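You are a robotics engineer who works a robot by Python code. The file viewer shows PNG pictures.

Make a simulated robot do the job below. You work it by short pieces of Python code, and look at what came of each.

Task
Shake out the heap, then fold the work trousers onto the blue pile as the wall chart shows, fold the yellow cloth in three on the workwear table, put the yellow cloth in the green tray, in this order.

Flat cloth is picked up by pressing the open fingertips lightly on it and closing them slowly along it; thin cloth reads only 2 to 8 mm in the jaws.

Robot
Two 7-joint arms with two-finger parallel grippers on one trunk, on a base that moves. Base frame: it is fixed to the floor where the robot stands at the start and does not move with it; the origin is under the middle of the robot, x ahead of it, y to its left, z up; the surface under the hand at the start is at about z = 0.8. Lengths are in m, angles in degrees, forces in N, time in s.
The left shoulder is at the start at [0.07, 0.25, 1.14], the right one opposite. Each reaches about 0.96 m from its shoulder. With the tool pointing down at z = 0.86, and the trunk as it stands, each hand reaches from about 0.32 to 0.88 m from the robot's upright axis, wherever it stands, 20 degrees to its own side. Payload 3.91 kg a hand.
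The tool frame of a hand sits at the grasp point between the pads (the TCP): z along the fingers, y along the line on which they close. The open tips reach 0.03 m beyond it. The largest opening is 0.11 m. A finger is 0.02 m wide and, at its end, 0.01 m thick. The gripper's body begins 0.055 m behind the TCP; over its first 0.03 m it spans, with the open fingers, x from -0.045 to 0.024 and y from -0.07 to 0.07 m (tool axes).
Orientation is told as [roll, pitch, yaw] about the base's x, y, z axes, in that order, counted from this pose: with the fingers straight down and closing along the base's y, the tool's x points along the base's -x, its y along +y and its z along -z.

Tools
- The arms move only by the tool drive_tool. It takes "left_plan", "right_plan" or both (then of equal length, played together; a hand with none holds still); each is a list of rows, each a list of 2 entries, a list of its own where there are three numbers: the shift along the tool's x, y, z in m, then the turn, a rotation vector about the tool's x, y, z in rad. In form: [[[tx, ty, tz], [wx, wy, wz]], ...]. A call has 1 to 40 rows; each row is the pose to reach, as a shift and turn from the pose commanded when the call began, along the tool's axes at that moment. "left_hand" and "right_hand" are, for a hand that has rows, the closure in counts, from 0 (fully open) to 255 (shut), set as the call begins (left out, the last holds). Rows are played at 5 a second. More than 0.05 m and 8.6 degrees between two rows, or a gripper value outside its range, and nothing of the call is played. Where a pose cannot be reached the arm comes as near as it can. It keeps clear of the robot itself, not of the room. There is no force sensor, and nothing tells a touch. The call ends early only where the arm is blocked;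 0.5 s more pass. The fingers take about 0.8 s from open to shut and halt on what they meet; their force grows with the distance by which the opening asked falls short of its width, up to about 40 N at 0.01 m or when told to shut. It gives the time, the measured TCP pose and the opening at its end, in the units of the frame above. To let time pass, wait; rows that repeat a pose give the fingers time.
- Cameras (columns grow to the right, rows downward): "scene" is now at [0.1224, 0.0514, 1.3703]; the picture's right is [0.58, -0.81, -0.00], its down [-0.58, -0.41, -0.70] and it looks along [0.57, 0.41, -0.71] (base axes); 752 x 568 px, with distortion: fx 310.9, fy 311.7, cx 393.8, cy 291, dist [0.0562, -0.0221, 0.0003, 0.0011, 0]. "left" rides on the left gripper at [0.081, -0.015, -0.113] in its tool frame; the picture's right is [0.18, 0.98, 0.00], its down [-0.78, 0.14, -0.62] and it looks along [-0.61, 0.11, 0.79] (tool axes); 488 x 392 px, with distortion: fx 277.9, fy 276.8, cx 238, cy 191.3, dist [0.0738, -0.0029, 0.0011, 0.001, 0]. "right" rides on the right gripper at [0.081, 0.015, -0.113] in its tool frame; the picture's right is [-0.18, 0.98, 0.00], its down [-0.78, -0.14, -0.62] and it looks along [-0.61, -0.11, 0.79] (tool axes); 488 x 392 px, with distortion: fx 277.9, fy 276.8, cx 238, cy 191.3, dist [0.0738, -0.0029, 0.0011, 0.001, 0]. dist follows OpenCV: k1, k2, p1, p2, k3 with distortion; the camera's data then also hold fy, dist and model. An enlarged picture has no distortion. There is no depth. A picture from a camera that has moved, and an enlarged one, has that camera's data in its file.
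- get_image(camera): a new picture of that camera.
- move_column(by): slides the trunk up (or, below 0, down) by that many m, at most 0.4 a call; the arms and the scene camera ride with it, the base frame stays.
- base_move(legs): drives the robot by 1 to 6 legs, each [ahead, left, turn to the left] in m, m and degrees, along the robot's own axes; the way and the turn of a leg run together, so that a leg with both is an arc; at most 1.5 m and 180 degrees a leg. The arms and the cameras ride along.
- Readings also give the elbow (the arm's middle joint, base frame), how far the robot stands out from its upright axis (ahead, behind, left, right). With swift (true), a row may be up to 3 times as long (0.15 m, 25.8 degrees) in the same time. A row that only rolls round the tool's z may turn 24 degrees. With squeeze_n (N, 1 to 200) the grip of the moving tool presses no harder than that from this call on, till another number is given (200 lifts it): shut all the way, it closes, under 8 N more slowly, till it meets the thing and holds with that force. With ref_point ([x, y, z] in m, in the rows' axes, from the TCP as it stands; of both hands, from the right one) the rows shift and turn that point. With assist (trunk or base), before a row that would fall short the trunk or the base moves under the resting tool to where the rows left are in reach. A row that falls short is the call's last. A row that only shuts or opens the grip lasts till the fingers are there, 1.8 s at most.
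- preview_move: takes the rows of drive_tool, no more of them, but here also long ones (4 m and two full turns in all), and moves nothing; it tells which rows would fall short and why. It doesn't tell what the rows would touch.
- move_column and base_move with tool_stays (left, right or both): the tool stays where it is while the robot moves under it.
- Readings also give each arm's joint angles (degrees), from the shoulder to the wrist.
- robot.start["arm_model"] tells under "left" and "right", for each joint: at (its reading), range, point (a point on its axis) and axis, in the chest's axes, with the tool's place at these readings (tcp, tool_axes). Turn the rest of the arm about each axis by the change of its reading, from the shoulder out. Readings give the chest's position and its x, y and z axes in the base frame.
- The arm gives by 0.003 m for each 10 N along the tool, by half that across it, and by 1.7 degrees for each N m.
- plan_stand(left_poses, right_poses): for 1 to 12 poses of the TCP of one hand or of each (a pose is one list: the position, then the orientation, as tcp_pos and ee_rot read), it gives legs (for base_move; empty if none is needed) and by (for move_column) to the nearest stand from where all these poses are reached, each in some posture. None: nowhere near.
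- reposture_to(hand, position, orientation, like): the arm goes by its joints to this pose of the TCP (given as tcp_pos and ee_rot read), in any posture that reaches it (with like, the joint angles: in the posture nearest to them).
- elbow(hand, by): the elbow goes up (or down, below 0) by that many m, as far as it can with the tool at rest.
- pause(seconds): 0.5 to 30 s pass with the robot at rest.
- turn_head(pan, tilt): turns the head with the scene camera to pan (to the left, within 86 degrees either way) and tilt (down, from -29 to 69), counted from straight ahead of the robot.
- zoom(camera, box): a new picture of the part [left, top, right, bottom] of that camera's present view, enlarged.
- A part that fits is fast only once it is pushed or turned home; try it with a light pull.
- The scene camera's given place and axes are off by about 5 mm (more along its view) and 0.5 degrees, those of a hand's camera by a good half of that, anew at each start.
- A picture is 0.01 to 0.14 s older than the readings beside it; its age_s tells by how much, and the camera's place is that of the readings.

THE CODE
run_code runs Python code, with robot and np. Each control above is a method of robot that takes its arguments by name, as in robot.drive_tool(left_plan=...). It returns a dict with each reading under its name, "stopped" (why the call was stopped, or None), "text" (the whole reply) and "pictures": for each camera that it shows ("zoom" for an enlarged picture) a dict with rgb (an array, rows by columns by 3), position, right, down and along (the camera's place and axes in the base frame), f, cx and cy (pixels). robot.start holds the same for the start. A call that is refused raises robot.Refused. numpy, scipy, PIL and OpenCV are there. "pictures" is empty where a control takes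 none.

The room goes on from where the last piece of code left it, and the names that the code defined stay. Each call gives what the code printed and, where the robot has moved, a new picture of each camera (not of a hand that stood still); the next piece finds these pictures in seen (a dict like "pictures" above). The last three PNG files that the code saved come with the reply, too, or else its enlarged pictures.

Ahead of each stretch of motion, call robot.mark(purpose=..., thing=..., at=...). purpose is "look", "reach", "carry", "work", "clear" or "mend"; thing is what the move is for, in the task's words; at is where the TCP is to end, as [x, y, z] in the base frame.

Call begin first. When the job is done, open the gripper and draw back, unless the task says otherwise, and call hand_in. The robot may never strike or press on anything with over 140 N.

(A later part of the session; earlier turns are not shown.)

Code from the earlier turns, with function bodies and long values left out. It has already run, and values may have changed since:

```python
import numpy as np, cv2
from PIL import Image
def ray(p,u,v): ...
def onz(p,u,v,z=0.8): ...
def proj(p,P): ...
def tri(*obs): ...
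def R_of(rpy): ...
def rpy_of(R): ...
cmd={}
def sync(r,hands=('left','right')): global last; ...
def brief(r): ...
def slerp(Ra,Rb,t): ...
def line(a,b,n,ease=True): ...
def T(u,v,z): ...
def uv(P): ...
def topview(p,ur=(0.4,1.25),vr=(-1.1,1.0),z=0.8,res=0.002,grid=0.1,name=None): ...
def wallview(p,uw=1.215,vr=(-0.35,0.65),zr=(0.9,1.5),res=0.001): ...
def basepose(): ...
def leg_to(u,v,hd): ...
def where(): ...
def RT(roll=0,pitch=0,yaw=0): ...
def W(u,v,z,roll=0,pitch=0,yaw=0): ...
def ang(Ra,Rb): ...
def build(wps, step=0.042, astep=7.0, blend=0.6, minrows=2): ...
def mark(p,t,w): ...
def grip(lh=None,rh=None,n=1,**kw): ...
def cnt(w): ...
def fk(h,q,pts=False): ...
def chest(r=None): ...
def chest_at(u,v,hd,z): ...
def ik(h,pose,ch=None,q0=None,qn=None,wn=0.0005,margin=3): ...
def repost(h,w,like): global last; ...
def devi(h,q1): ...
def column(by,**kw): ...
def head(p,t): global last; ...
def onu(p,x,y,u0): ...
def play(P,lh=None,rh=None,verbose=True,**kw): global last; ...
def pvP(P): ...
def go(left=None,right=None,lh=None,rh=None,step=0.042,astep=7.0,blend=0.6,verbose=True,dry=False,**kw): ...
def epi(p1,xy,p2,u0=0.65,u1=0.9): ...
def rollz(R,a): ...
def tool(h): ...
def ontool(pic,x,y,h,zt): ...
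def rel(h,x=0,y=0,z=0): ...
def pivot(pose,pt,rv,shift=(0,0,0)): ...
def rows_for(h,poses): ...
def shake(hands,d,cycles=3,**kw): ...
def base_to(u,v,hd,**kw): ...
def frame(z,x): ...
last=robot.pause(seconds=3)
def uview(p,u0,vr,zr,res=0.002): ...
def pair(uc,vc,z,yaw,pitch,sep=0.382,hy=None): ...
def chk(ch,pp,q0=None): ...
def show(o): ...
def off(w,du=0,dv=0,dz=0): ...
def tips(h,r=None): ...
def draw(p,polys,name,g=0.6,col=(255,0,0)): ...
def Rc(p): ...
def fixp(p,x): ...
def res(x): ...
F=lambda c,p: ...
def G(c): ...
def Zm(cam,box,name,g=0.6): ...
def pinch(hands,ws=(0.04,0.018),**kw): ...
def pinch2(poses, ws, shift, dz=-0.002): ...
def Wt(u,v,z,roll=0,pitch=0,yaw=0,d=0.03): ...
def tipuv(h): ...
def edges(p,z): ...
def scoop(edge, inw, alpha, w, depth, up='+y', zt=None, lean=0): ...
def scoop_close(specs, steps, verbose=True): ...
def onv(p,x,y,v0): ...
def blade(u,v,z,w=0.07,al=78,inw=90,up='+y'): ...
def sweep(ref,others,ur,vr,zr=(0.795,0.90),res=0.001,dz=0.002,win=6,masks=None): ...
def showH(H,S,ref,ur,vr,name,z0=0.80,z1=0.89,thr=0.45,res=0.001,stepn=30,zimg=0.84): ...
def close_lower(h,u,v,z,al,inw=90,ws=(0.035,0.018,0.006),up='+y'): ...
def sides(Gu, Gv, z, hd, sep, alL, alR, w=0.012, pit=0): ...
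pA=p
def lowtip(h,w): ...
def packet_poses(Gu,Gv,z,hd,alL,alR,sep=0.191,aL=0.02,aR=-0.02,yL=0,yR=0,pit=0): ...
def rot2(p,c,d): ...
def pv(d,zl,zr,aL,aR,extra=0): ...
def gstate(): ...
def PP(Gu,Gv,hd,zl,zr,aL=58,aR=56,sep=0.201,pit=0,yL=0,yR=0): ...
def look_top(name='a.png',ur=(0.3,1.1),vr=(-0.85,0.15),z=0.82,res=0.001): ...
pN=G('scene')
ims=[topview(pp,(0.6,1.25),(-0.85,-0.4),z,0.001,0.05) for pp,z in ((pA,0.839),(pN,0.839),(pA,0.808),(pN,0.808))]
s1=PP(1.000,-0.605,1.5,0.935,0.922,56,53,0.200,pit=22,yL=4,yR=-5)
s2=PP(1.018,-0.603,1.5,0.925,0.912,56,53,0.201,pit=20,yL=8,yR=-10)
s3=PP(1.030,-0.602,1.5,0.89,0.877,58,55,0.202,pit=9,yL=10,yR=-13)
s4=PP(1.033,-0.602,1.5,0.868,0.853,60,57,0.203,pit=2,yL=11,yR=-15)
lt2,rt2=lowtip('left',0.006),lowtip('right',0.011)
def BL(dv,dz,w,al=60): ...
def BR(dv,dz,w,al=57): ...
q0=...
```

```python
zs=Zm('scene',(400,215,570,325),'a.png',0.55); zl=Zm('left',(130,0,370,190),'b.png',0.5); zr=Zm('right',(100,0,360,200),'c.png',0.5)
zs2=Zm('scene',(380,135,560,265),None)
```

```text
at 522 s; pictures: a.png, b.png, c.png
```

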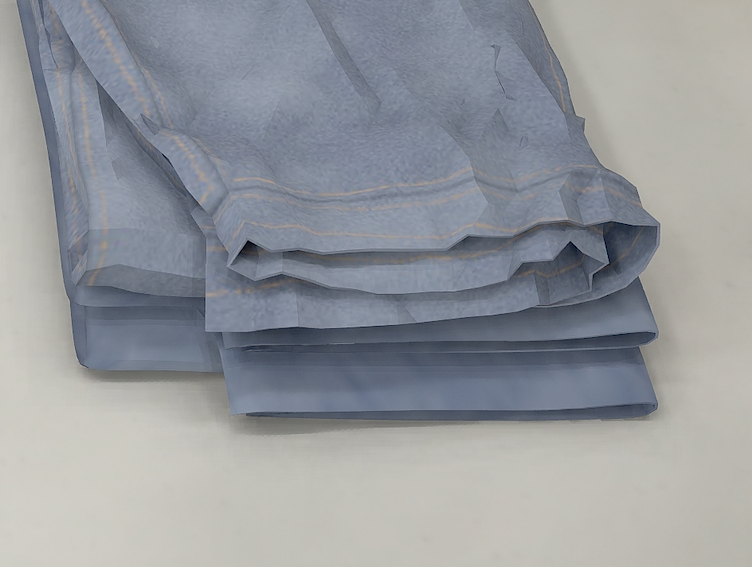

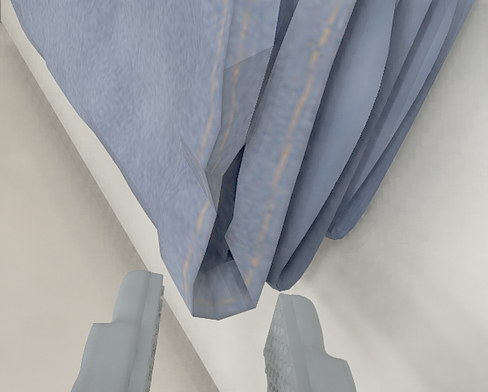

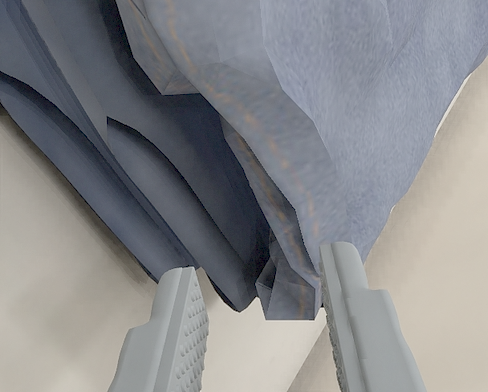

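```python
L1=W(0.95,-0.42,1.02,-35,-5,5); L2=W(0.76,-0.50,1.08,-8,0,0)
R1=W(0.95,-0.76,1.02,32,-5,-5); R2=W(0.78,-0.72,1.08,8,0,0)
q0=[last['left_joint angles'],last['right_joint angles']]
for s in [(L1,R1),(L2,R2)]:
    o=chk(chest(),s,q0); print(show(o),o[0][3],o[1][3]); q0=[x[0] for x in o]
go(left=[L1,L2],right=[R1,R2],dry=True)
```

```text
[92, 26, -87, 74, 108, -63, 52] e0.000/0 | [81, 39, -61, 61, 100, -90, 22] e0.000/0 [ 0.68 -0.04  1.15] [ 0.58 -0.93  1.08]
[110, 15, -94, 92, 110, -82, 80] e0.000/0 | [88, 49, -66, 99, 98, -107, 48] e0.000/0 [ 0.68 -0.11  1.26] [ 0.53 -0.98  1.13]
every row is in reach
at 522 s; pictures: scene
```

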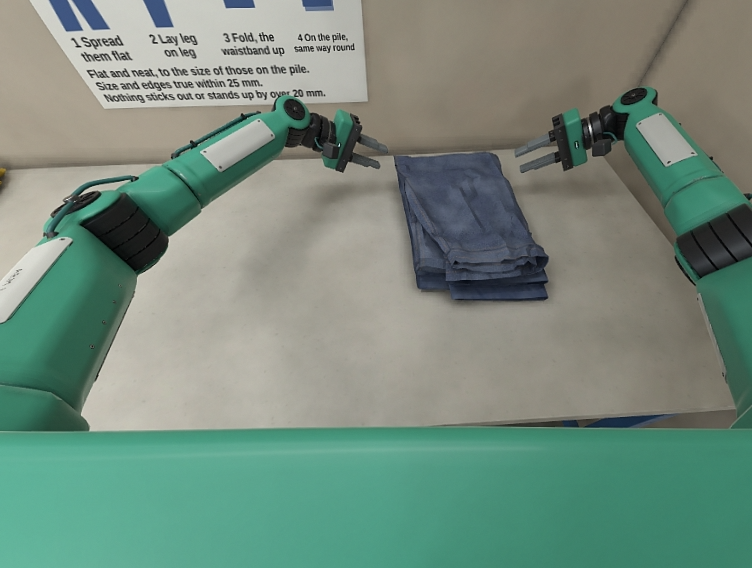

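```python
L1=W(0.95,-0.42,1.02,-35,-5,5); L2=W(0.77,-0.47,1.08,-10,0,0)
R1=W(0.96,-0.74,1.01,32,-5,-5); R2=W(0.82,-0.68,1.06,2,0,0)
q0=[last['left_joint angles'],last['right_joint angles']]
for s in [(L1,R1),(L2,R2)]:
    o=chk(chest(),s,q0); print(show(o),o[0][3],o[1][3]); q0=[x[0] for x in o]
assert o[1][3][1]>-0.95
mark('look','work trousers',R2)
go(left=[L1,L2],right=[R1,R2],lh=255,rh=255); print(uv(last['right_elbow']))
pl1=G('left'); pr1=G('right')
```

```text
[92, 26, -87, 74, 108, -63, 52] e0.000/0 | [80, 37, -62, 60, 100, -88, 22] e0.000/0 [ 0.68 -0.04  1.15] [ 0.59 -0.92  1.08]
[109, 20, -94, 95, 110, -82, 78] e0.000/0 | [89, 41, -71, 93, 92, -107, 49] e0.000/0 [ 0.68 -0.08  1.25] [ 0.57 -0.94  1.13]
base uv [ 0.2161 -0.4122] hd -3.5 chest z 1.1301
  left uvz [ 0.7673 -0.4683  1.081 ] rpy(table) [-9.7 -0.1  0.2] w 0.0001 q [111.3, 19.3, -96.0, 95.1, 111.7, -79.9, 78.4]
  right uvz [ 0.8176 -0.6777  1.0608] rpy(table) [ 2.2  0.1 -0.2] w 0.0 q [92.5, 41.8, -75.2, 93.8, 94.3, -104.5, 49.4]
  err {'left': [-0.0027, 0.0017, 0.001], 'right': [-0.0024, 0.0023, 0.0008]} t 524.7
[ 0.5624 -0.9385  1.148 ]
at 525 s; pictures: scene, right, left
```

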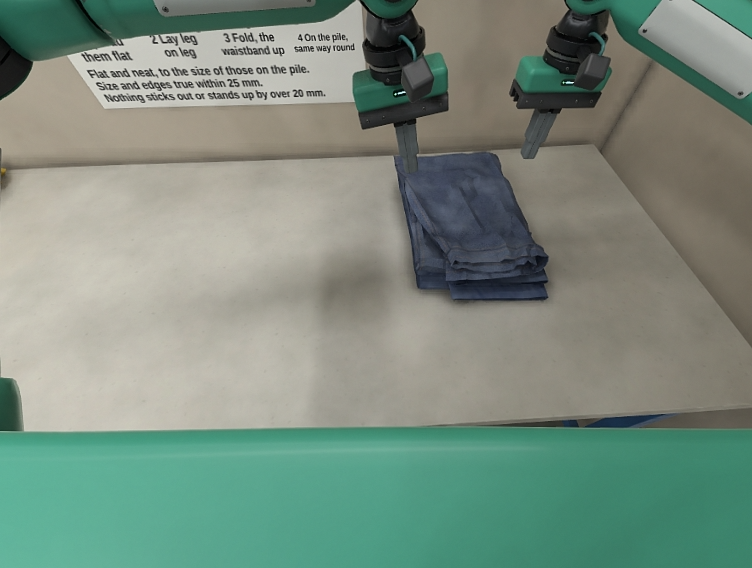

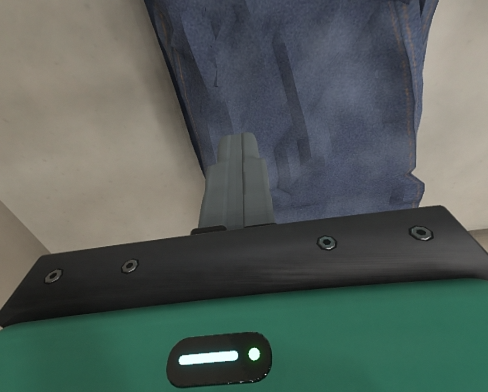

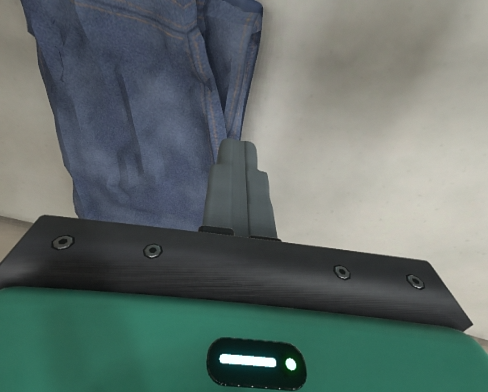

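```python
zl1=Zm('left',(10,0,290,225),None); zr1=Zm('right',(150,0,440,232),None); zs3=Zm('scene',(380,140,580,300),None)
ur,vr=(0.66,1.10),(-0.78,-0.45)
H1,S1=sweep(zl1,[zr1],ur,vr,zr=(0.83,0.925),win=5)
H2,S2=sweep(zs3,[zl1],ur,vr,zr=(0.83,0.925),win=5)
showH(H1,S1,zl1,ur,vr,'h1.png',z0=0.85,z1=0.915); showH(H2,S2,zl1,ur,vr,'h2.png',z0=0.85,z1=0.915)
Image.fromarray(np.hstack([np.array(Image.open('h1.png')),np.array(Image.open('h2.png'))])).save('a.png')
ims=[topview(pp,ur,vr,0.88,0.0007,0.05) for pp in (zl1,zr1,zs3)]
Image.fromarray(np.clip((np.hstack(ims)/255.)**0.6*255,0,255).astype(np.uint8)).save('b.png')
import os; os.remove('h1.png'); os.remove('h2.png')
```

```text
at 525 s; pictures: a.png, b.png
```

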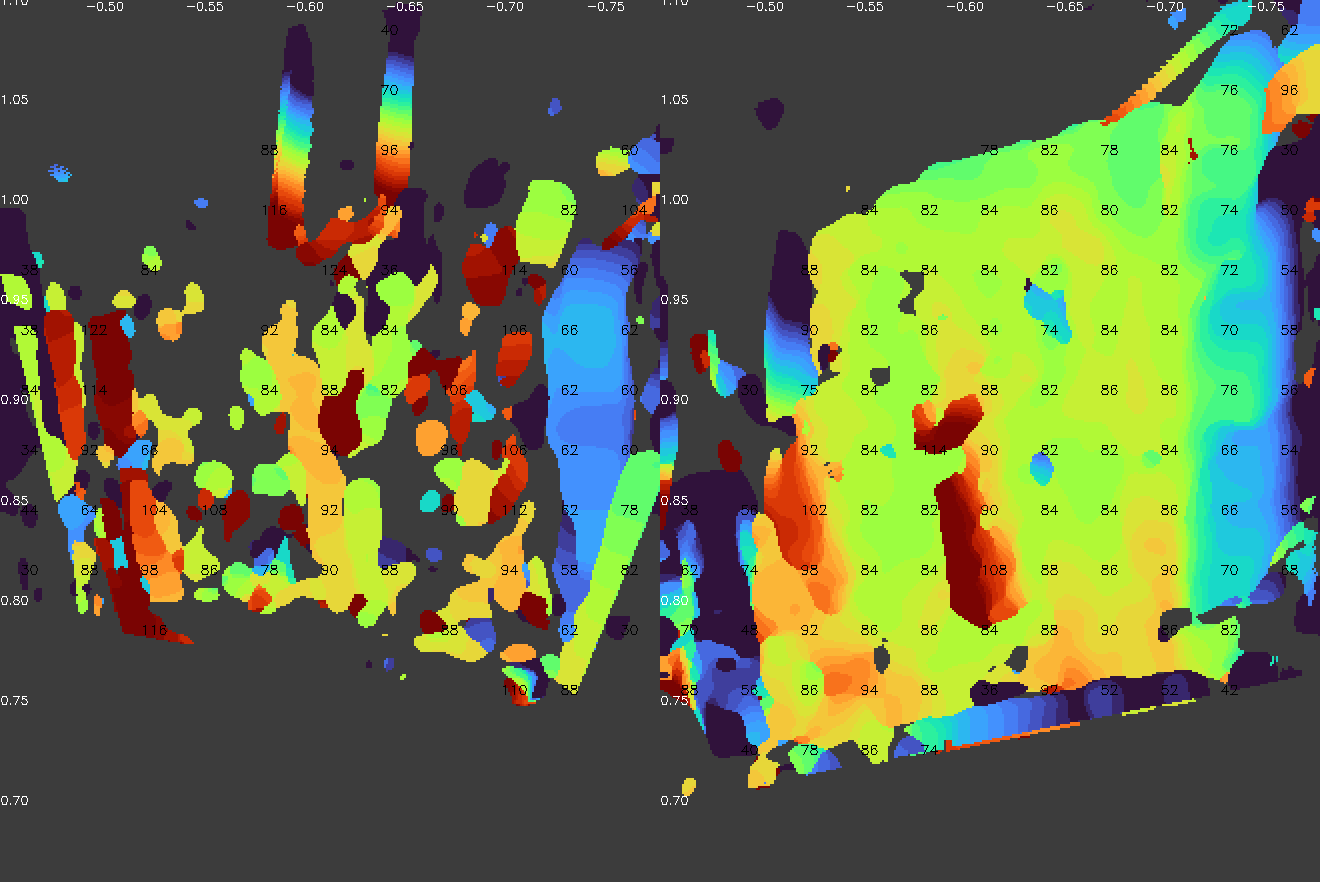

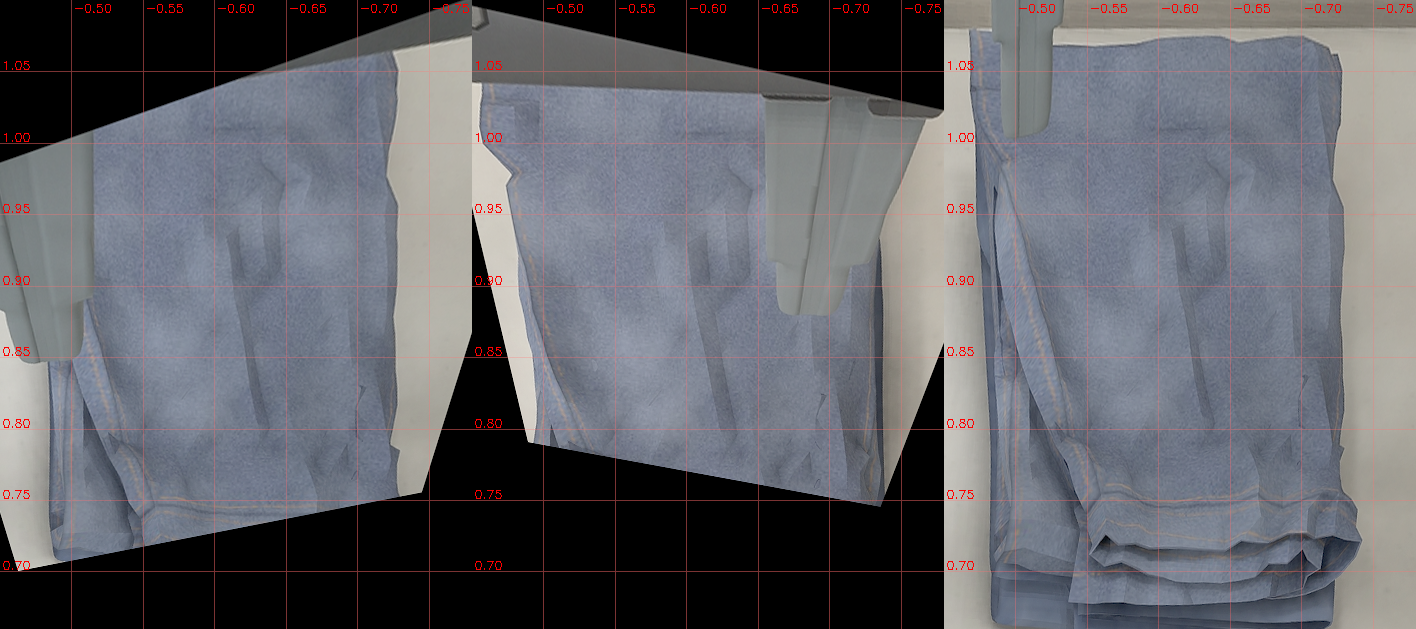

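```python
L3=W(0.70,-0.55,1.01,-14,0,0)
o=ik('left',L3); print(o)
mark('reach','work trousers',W(0.80,-0.52,0.90,-20,0,0))
go(left=[L3])
zl2=Zm('left',(20,0,300,225),'c.png',0.55); zs4=Zm('scene',(420,220,570,310),'b.png',0.55); zs3=Zm('scene',(380,140,580,300),None)
ur,vr=(0.66,0.92),(-0.78,-0.45)
H2,S2=sweep(zs3,[zl2],ur,vr,zr=(0.83,0.925),win=4)
showH(H2,S2,zl1,ur,vr,'a.png',z0=0.85,z1=0.915,stepn=20)
```

```text
(array([106.3,  11.3, -98.1, 101. , 104.5, -68.3,  91.5]), 0.0, np.float64(0.0), array([ 0.69, -0.14,  1.24]))
base uv [ 0.2161 -0.4122] hd -3.5 chest z 1.1301
  left uvz [ 0.6966 -0.5471  1.0113] rpy(table) [-13.9   0.1   0.4] w 0.0001 q [106.7, 11.4, -97.8, 101.9, 104.4, -68.6, 92.6]
  right uvz [ 0.8174 -0.6782  1.0611] rpy(table) [ 2.3  0.1 -0.2] w 0.0 q [92.5, 41.8, -75.2, 93.7, 94.3, -104.5, 49.3]
  err {'left': [-0.0034, 0.0029, 0.0013]} t 526.7
at 527 s; pictures: scene, left, c.png, b.png, a.png
```

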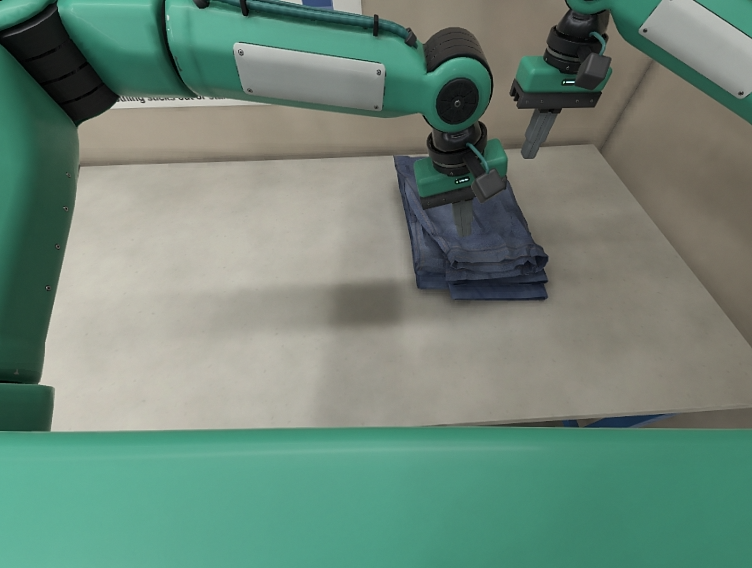

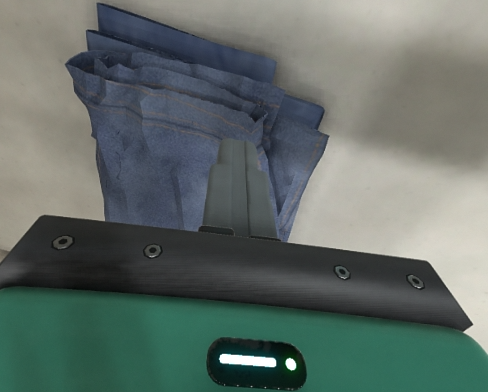

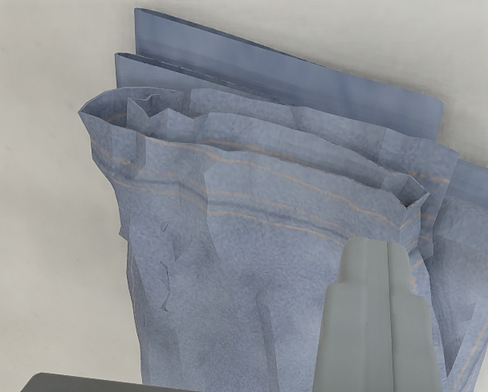

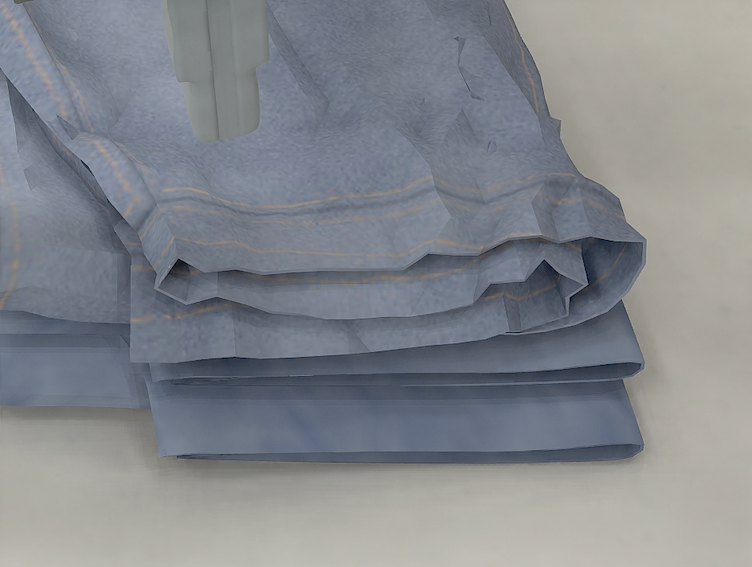

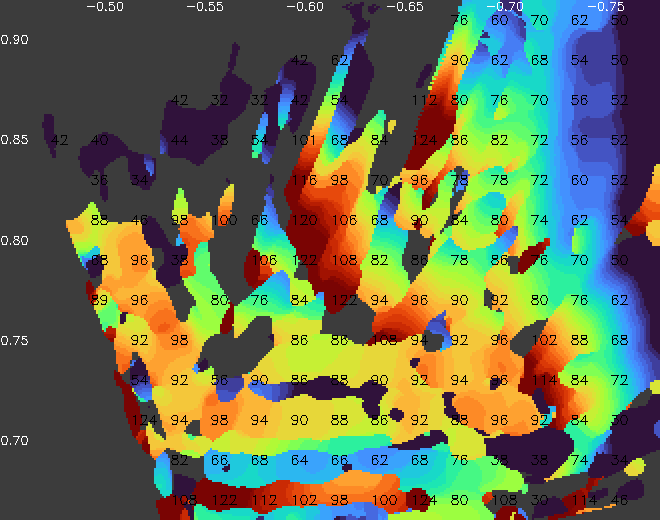

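```python
for n,a_,b_ in [('band peak L',(175,259),(403,208)),('band corner L',(156,289),(428,192)),('top step',(427,254),(209,144)),('top peak R',(541,236),(144,136)),('top R2',(590,236),(112,122)),('loop R',(645,240),(79,110)),('bottom L',(131,362),(459,152)),('pile band R',(643,368),(116,54)),('pile low band R',(643,447),(135,9)),('inner peak',(543,259),(169,110)),('stitch R',(548,180),(141,180))]:
    X,e=tri((zs4,*a_),(zl2,*b_)); print(n,uv(X).round(4),round(e[0],4))
pl2=G('left')
print('near fold left', uv(onz(pl2,328,135,0.87)).round(3),'pile near fold left',uv(onz(pl2,324,107,0.815)).round(3))
```

```text
band peak L [ 0.7133 -0.5567  0.8949] 0.0003
band corner L [ 0.7035 -0.5478  0.8909] 0.0011
top step [ 0.7046 -0.6497  0.9021] 0.0035
top peak R [ 0.7132 -0.6928  0.896 ] 0.0004
top R2 [ 0.7101 -0.7092  0.8977] 0.0008
loop R [ 0.7112 -0.7324  0.8919] 0.0011
bottom L [ 0.6887 -0.5394  0.8669] 0.0011
pile band R [ 0.6957 -0.7511  0.8318] 0.0004
pile low band R [ 0.6742 -0.7534  0.8067] 0.0006
inner peak [ 0.6972 -0.6821  0.8992] 0.0056
stitch R [ 0.74  -0.702  0.894] 0.0032
near fold left [ 0.717 -0.489  0.87 ] pile near fold left [ 0.711 -0.495  0.815]
at 527 s; pictures: none, as the robot has not moved
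```

```python
def dab(u,v,z,al=55,inw=-80): return blade(u,v,z,0.0,al,inw,'-y')
pts=[dab(0.835,-0.535,0.925),dab(0.835,-0.528,0.866),dab(0.835,-0.524,0.864)]
q0=last['left_joint angles']
for s in pts:
    o=ik('left',s,q0=q0); print(o); q0=o[0]
mark('work','work trousers',pts[1])
go(left=[pts[0]],verbose=False)
play({'left':line(pts[0],pts[1],4,True)+[pts[2],pts[2]]})
Zm('scene',(380,170,570,310),'a.png',0.55)
go(left=[dab(0.80,-0.50,0.96,45)],verbose=False)
zs5=Zm('scene',(380,170,570,310),'b.png',0.55); zl5=Zm('left',(80,0,400,230),'c.png',0.55)
```

```text
(array([ 83.4,  29.2, -92.3,  97.2,  96.2, -30.9,  74.6]), 0.0, np.float64(0.0), array([ 0.67, -0.02,  1.09]))
(array([ 78.3,  29.3, -94. ,  95.3,  95. , -27.5,  70.3]), 0.0, np.float64(0.0), array([ 0.67, -0.01,  1.06]))
(array([ 78. ,  29.8, -93.9,  95.5,  95.3, -27.4,  69.7]), 0.0, np.float64(0.0), array([ 0.66, -0.01,  1.06]))
base uv [ 0.2161 -0.4122] hd -3.5 chest z 1.1271
  left uvz [ 0.8289 -0.504   0.8918] rpy(table) [-55.8  -0.2   9.7] w 0.0001 q [79.1, 30.0, -94.2, 96.8, 94.7, -26.9, 71.1]
  right uvz [ 0.8162 -0.6773  1.0608] rpy(table) [ 2.3  0.1 -0.2] w 0.0 q [92.7, 41.7, -75.1, 93.5, 94.5, -104.7, 49.3]
  err {'left': [-0.0023, -0.0014, 0.0065]} t 530.5
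at 532 s; pictures: scene, left, a.png, b.png, c.png
```

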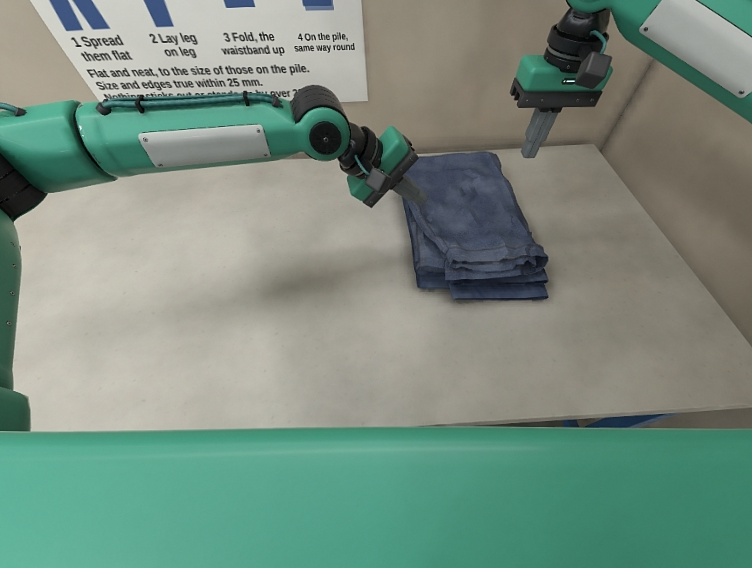

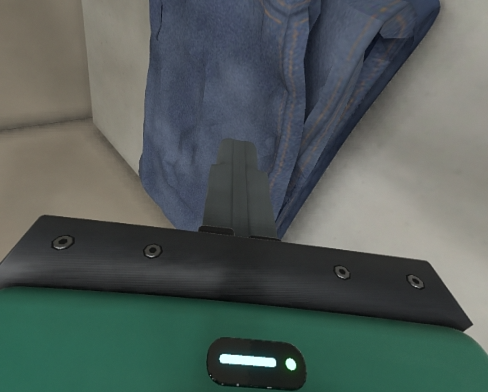

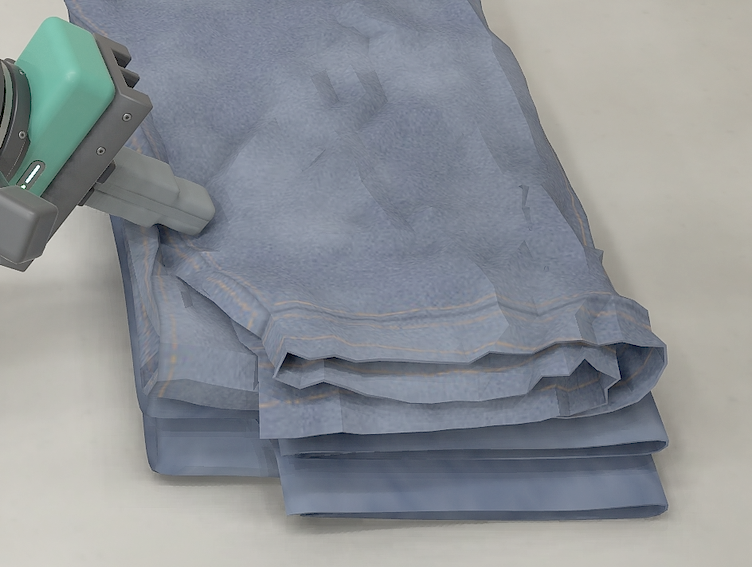

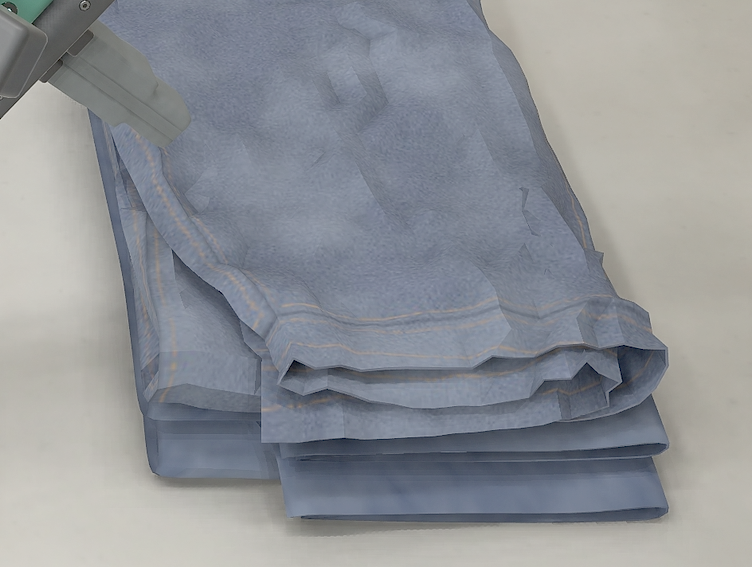

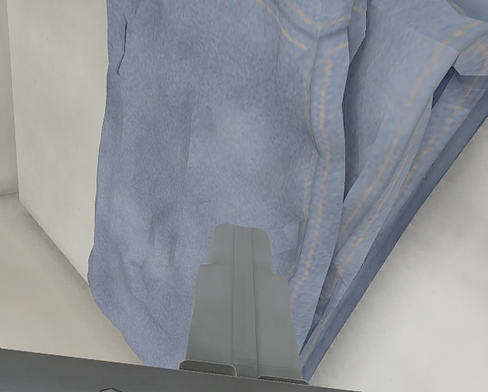

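```python
zs3=Zm('scene',(380,140,580,300),None); pl3=G('left')
zl3=Zm('left',(130,0,440,240),'b.png',0.55)
ur,vr=(0.70,1.10),(-0.78,-0.45)
H2,S2=sweep(zs3,[zl3],ur,vr,zr=(0.83,0.925),win=5)
showH(H2,S2,zl1,ur,vr,'a.png',z0=0.85,z1=0.915,stepn=20,thr=0.4)
print(uv(zl3['position']),uv(zs3['position']))
```

```text
[ 0.7032 -0.4257  1.0763] [ 0.3439 -0.4191  1.3415]
at 532 s; pictures: b.png, a.png
```

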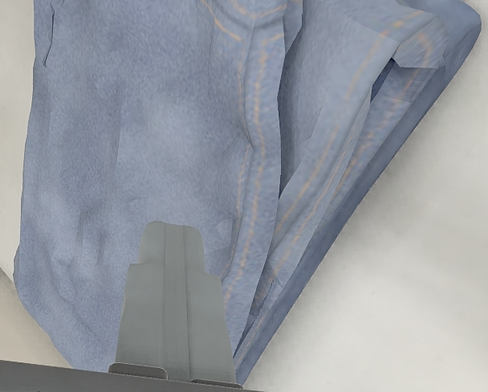

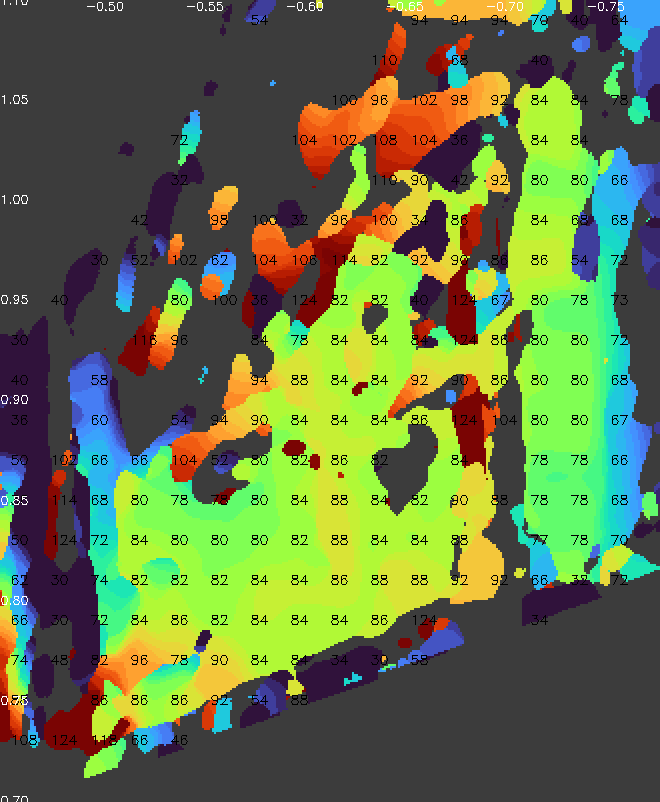

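```python
def dabR(u,v,z,al=25,inw=80): return blade(u,v,z,0.0,al,inw,'+y')
q0=last['right_joint angles']
for s in [dabR(1.02,-0.71,0.865,40,60),dabR(0.83,-0.69,0.867,20),dabR(0.77,-0.69,0.867,15),dabR(0.728,-0.715,0.865,10),dabR(0.728,-0.715,0.92,10),dabR(0.728,-0.715,0.865,25,100),dabR(0.728,-0.66,0.865,10)]:
    o=ik('right',s,q0=q0); print(o); q0=o[0]
q0=last['left_joint angles']
for s in [dab(1.05,-0.49,0.865,55,-70),dab(0.91,-0.515,0.865),dab(0.76,-0.548,0.865,45),dab(0.725,-0.565,0.865,40),dab(0.725,-0.615,0.865,30),dab(0.725,-0.665,0.865,28),dab(0.725,-0.715,0.865,25)]:
    o=ik('left',s,q0=q0); print(o); q0=o[0]
```

```text
(array([ 71.5,  33.5, -64.7,  54.2,  99.7, -66.2,  37.1]), 0.0, np.float64(0.0), array([ 0.59, -0.89,  1.03]))
(array([ 72.3,  49.2, -72.5,  93.8,  91.9, -79.7,  48. ]), 0.0, np.float64(0.0), array([ 0.52, -0.97,  1.05]))
(array([ 72.3,  53.9, -74. , 105.9,  88.6, -81.8,  56.1]), 0.0, np.float64(0.0), array([ 0.49, -0.99,  1.06]))
(array([ 72.4,  58.8, -75.2, 113. ,  86.6, -84.7,  58.9]), 0.0, np.float64(0.0), array([ 0.46, -1.01,  1.06]))
(array([ 77.2,  58.7, -72.6, 113.4,  91.3, -89.9,  60. ]), 0.0, np.float64(0.0), array([ 0.47, -1.01,  1.08]))
(array([ 67.3,  61.2, -70.3, 106.4, 101.4, -80.5,  28.1]), 0.0, np.float64(0.0), array([ 0.45, -1.02,  1.05]))
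(array([ 71.7,  52.2, -74.4, 114.1,  84.1, -86.3,  66.2]), 0.0, np.float64(0.0), array([ 0.5 , -0.99,  1.05]))
(array([ 73.5,  14.6, -76.3,  50.2, 111.2, -43.5,  39.5]), 0.0, np.float64(0.0), array([ 0.69, -0.11,  1.02]))
(array([ 72.3,  25.5, -82.3,  80.4, 104.3, -38. ,  52.5]), 0.0, np.float64(0.0), array([ 0.67, -0.04,  1.02]))
(array([ 72.5,  26.1, -85. , 105.7,  71.8, -46.4,  93.4]), 0.0, np.float64(0.0), array([ 0.67, -0.03,  1.02]))
(array([ 74.3,  22.3, -86.5, 108.5,  67.9, -52.6, 101.6]), 0.0, np.float64(0.0), array([ 0.68, -0.06,  1.03]))
(array([ 78.8,  10.6, -88.1,  98.7,  72.5, -62. , 103.1]), 0.0, np.float64(0.0), array([ 0.7 , -0.14,  1.05]))
(array([ 79.7,   2.5, -88.4,  90.5,  73.6, -63.7, 102.9]), 0.0, np.float64(0.0), array([ 0.7 , -0.2 ,  1.06]))
(array([ 80.6,  -6.3, -88.5,  80.2,  75.7, -66.1, 101. ]), 0.0, np.float64(0.0), array([ 0.69, -0.26,  1.07]))
at 532 s; pictures: none, as the robot has not moved
```

```python
def patrows(f,u,v,z,dv,hi=0.915,**k):
    a=f(u,v,hi,**k); b=f(u,v,z+0.003,**k); c=f(u,v+dv,z,**k)
    return a,line(a,b,3,True)+[c,c]+[f(u,v+dv,z+0.02,**k)]
aL,rL=patrows(dab,1.048,-0.492,0.860,0.002,al=50,inw=-70); aR,rR=patrows(dabR,1.02,-0.708,0.860,-0.003,al=40,inw=60)
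mark('work','work trousers',rL[3])
go(left=[dab(0.98,-0.49,0.945,50,-72),aL],right=[dabR(0.97,-0.705,0.96,30,68),aR],verbose=False)
play({'left':rL,'right':rR},verbose=False)
aL,rL=patrows(dab,0.915,-0.514,0.864,0.004,al=52,inw=-78)
mark('work','work trousers',rL[3])
go(left=[dab(1.03,-0.492,0.92,50,-72),aL],right=[dabR(1.02,-0.715,0.93,40,60),dabR(1.0,-0.76,1.0,40,60)],verbose=False)
play({'left':rL+[dab(0.91,-0.51,0.92,50,-78)]}); print(uv(last['right_elbow']))
Zm('scene',(380,140,580,300),'a.png',0.55)
```

```text
base uv [ 0.2161 -0.4122] hd -3.5 chest z 1.1284
  left uvz [ 0.9042 -0.4895  0.9415] rpy(table) [-50.1  -0.1  12.1] w 0.0001 q [84.2, 26.7, -90.4, 84.7, 104.4, -39.0, 64.2]
  right uvz [ 0.9911 -0.7723  1.0265] rpy(table) [ 39.9   0.2 -29.8] w 0.0 q [81.3, 40.1, -63.1, 59.1, 102.5, -77.1, 41.8]
  err {'left': [-0.0017, 0.0012, -0.0016]} t 539.6
[ 0.5715 -0.9291  1.0889]
at 540 s; pictures: scene, right, left, a.png
```

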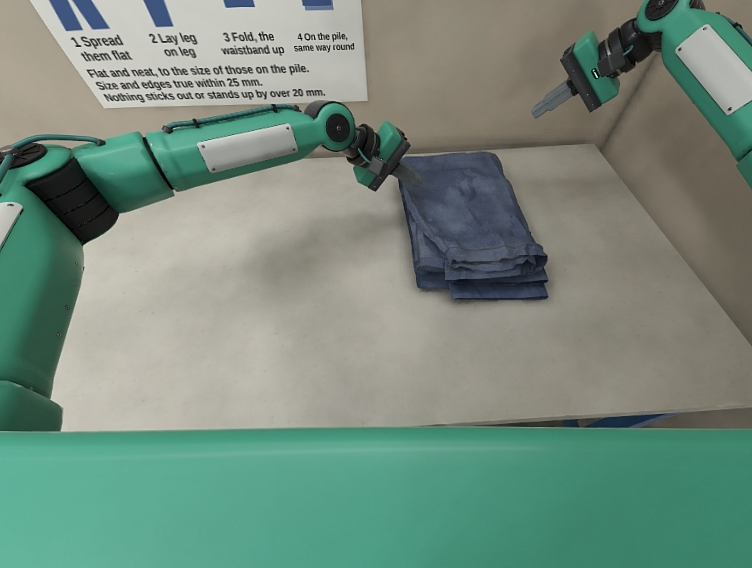

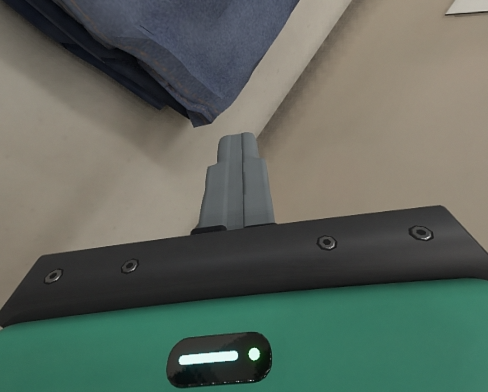

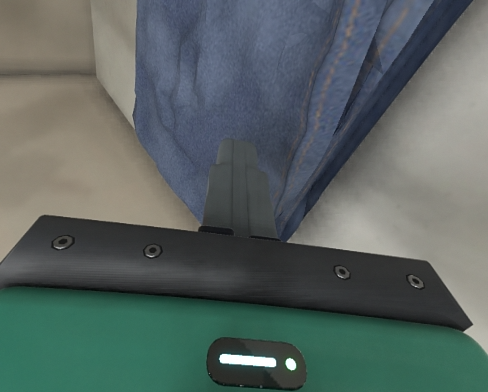

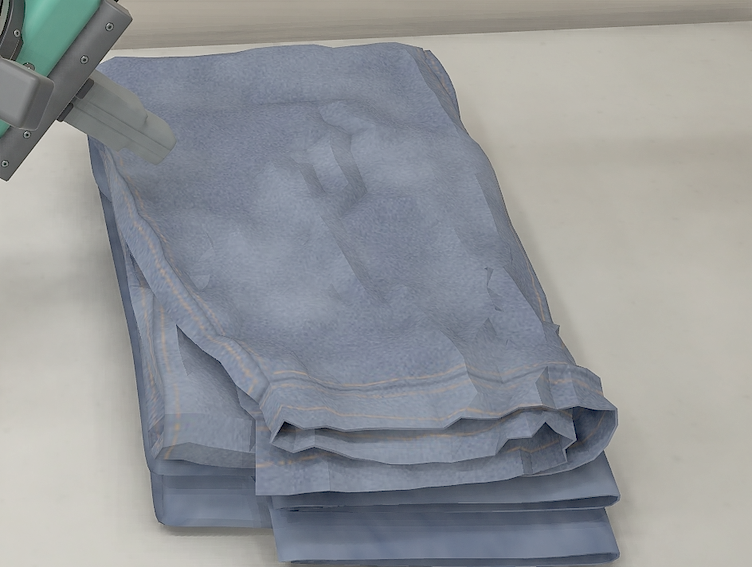

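```python
aL,rL=patrows(dab,0.815,-0.690,0.865,-0.004,al=28,inw=-70)
mark('work','work trousers',rL[3])
go(left=[aL],verbose=False); play({'left':rL},verbose=False)
aL,rL=patrows(dab,0.730,-0.703,0.863,-0.005,al=26,inw=-80)
mark('work','work trousers',rL[3])
go(left=[dab(0.80,-0.695,0.915,27,-72),aL],verbose=False); play({'left':rL[:-1]})
Zm('scene',(420,200,580,315),'a.png',0.55)
play({'left':line(cmd['left'],dab(0.73,-0.69,0.925,26,-80),4,True)},verbose=False)
Zm('scene',(420,200,580,315),'b.png',0.55)
```

```text
base uv [ 0.2161 -0.4122] hd -3.5 chest z 1.1253
  left uvz [ 0.7273 -0.6992  0.8946] rpy(table) [-26.2   0.1  10.1] w 0.0001 q [95.3, -6.2, -104.6, 82.4, 91.0, -50.0, 103.8]
  right uvz [ 0.991  -0.7721  1.0263] rpy(table) [ 39.9   0.2 -29.8] w 0.0 q [81.9, 40.1, -63.9, 59.1, 103.0, -77.0, 41.9]
  err {'left': [-0.0012, 0.0003, 0.0024]} t 545.7
at 547 s; pictures: scene, left, a.png, b.png
```

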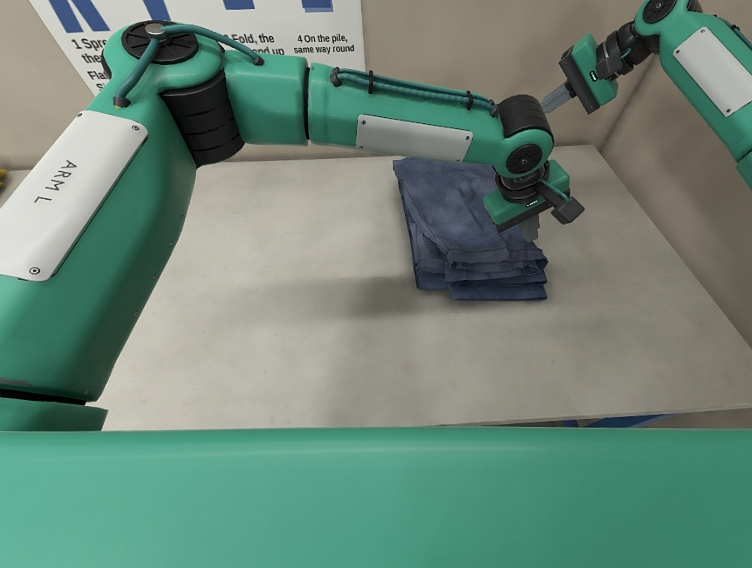

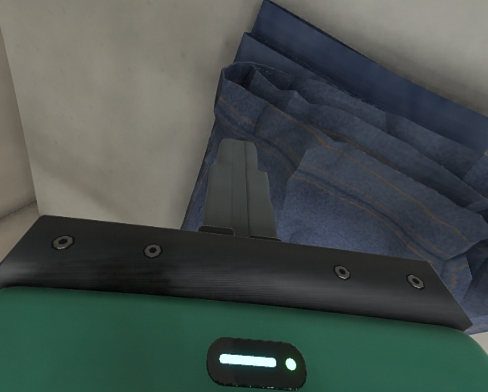

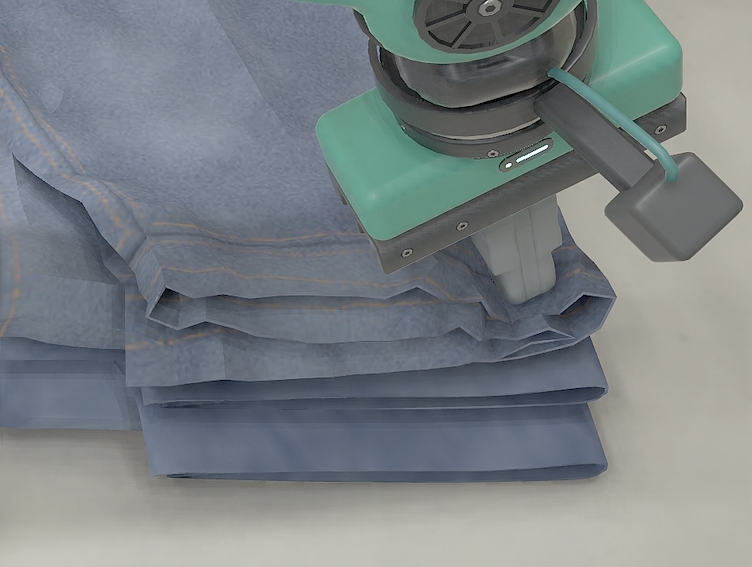

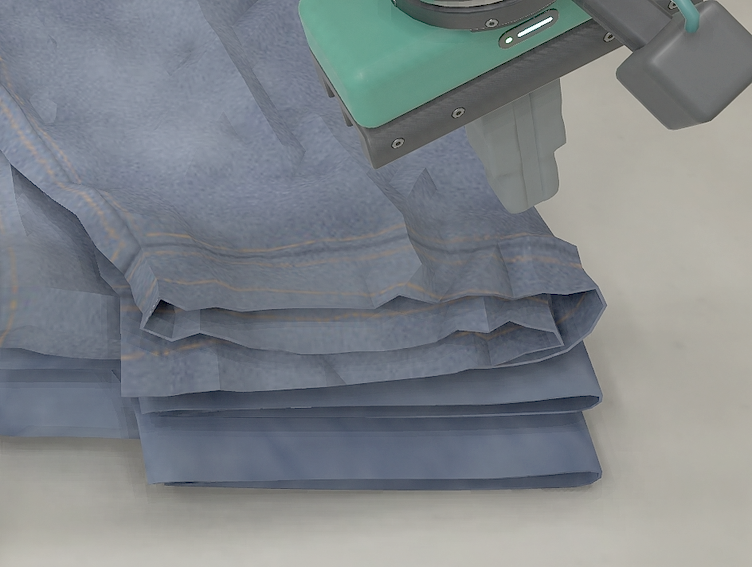

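```python
rows=[]; cur=cmd['left']
for (u,v,dv,al) in [(0.732,-0.648,0.0,28),(0.730,-0.600,0.0,32),(0.728,-0.560,0.003,38),(0.768,-0.545,0.003,45)]:
    a,r=patrows(dab,u,v,0.864,dv,hi=0.91,al=al,inw=-80)
    rows+=line(cur,a,3,True)+r; cur=r[-1]
mark('work','work trousers',rows[-2])
print(pvP({'left':rows[:40]}))
play({'left':rows},verbose=False)
mark('clear','work trousers',W(0.73,-0.50,1.06,-14,0,0))
go(left=[dab(0.76,-0.535,0.93,42,-80),W(0.72,-0.52,1.06,-12,0,0)])
zs3=Zm('scene',(380,140,580,310),'b.png',0.55); zl3=Zm('left',(10,0,330,245),'c.png',0.55)
ur,vr=(0.66,1.10),(-0.78,-0.45)
H2,S2=sweep(zs3,[zl3],ur,vr,zr=(0.83,0.925),win=5)
showH(H2,S2,zl1,ur,vr,'a.png',z0=0.85,z1=0.915,stepn=20,thr=0.4)
```

```text
every row is in reach
base uv [ 0.2161 -0.4122] hd -3.5 chest z 1.13
  left uvz [ 0.718  -0.518   1.0597] rpy(table) [-12.1  -0.1  -0.1] w 0.0001 q [112.9, 14.5, -98.5, 99.9, 112.0, -71.8, 86.1]
  right uvz [ 0.9915 -0.7717  1.0262] rpy(table) [ 39.9   0.2 -29.8] w 0.0 q [81.6, 40.1, -63.9, 59.2, 103.0, -76.7, 41.8]
  err {'left': [-0.002, 0.002, -0.0003]} t 556.4
at 556 s; pictures: scene, left, b.png, c.png, a.png
```

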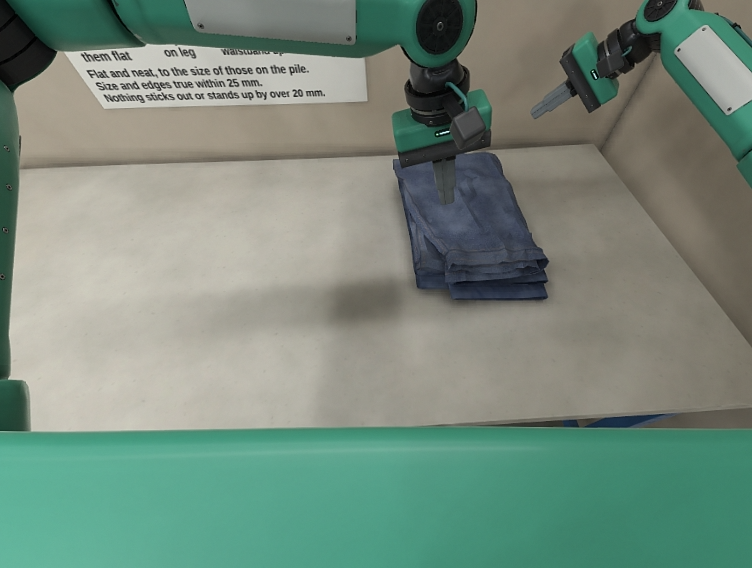

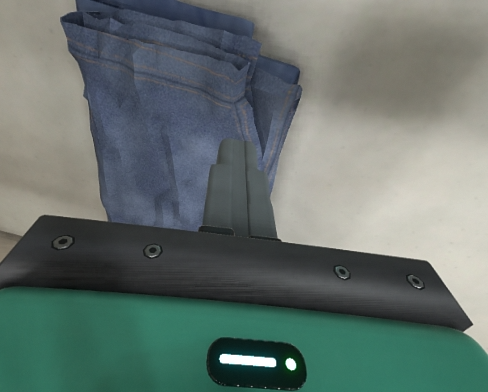

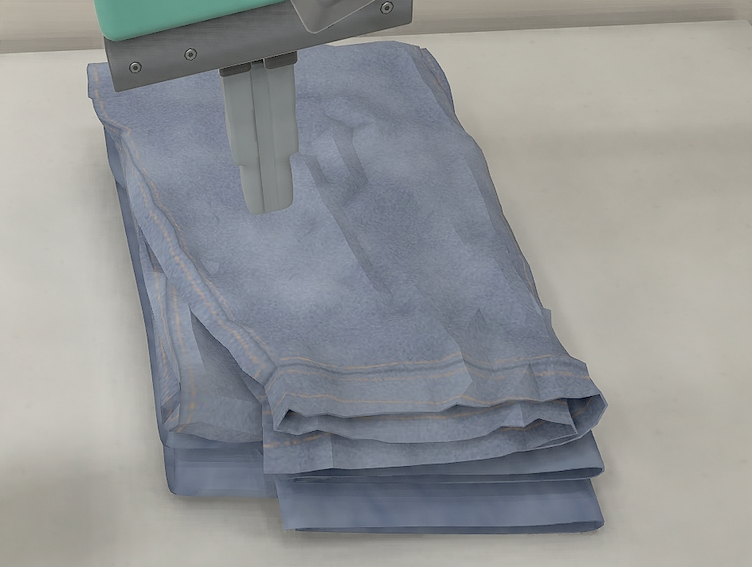

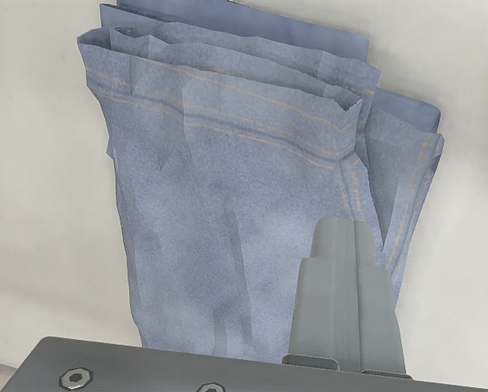

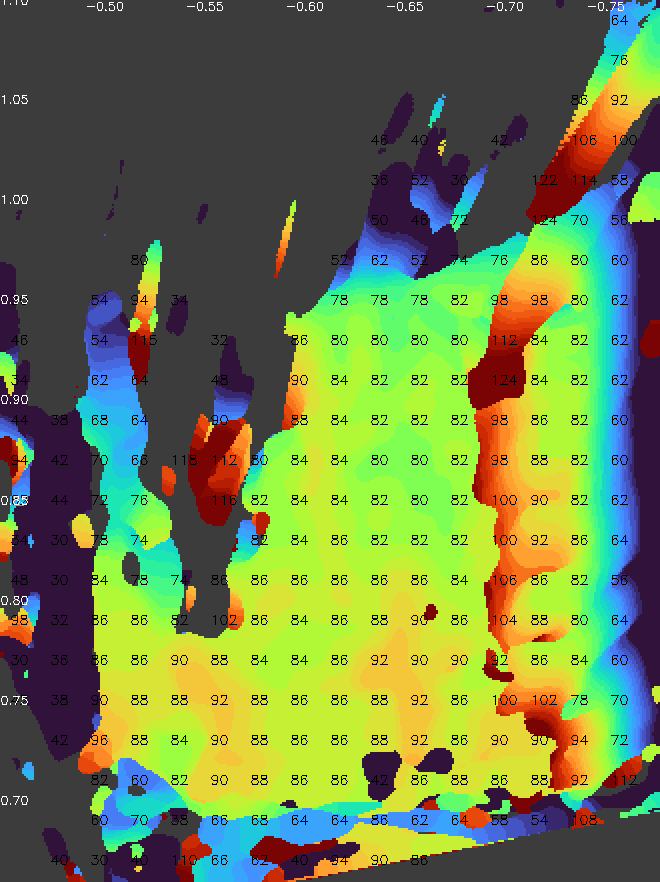

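```python
for n,a_,b_ in [('band base R',(588,366),(87,85)),('loop R',(607,402),(77,37)),('band top R2',(565,397),(109,50)),('hem corner',(549,310),(107,151)),('band peak L',(289,409),(346,111)),('band corner L',(274,429),(362,97)),('bottom L',(265,474),(380,70)),('top step',(459,403),(187,73)),('near fold L',(159,428),(444,139)),('pile band R',(603,470),(100,4))]:
    X,e=tri((zs3,*a_),(zl3,*b_)); print(n,uv(X).round(4),round(e[0],4))
zr3=Zm('right',(20,0,320,150),'a.png',0.5); pr3=G('right')
ims=[topview(pp,(0.66,1.12),(-0.79,-0.44),z,0.0007,0.05) for pp,z in ((zs3,0.88),(zl3,0.88),(pr3,0.86))]
Image.fromarray(np.clip((np.hstack(ims)/255.)**0.6*255,0,255).astype(np.uint8)).save('b.png')
```

```text
band base R [ 0.7369 -0.7365  0.8816] 0.0004
loop R [ 0.7074 -0.7363  0.8841] 0.0002
band top R2 [ 0.7092 -0.7111  0.8885] 0.0003
hem corner [ 0.78   -0.7261  0.885 ] 0.0005
band peak L [ 0.7096 -0.5533  0.8912] 0.0004
band corner L [ 0.7012 -0.5453  0.8845] 0.0004
bottom L [ 0.6883 -0.5409  0.8603] 0.0001
top step [ 0.7109 -0.6545  0.8881] 0.0037
near fold L [ 0.7191 -0.4862  0.8671] 0.0029
pile band R [ 0.693  -0.7484  0.8383] 0.0012
at 556 s; pictures: a.png, b.png
```

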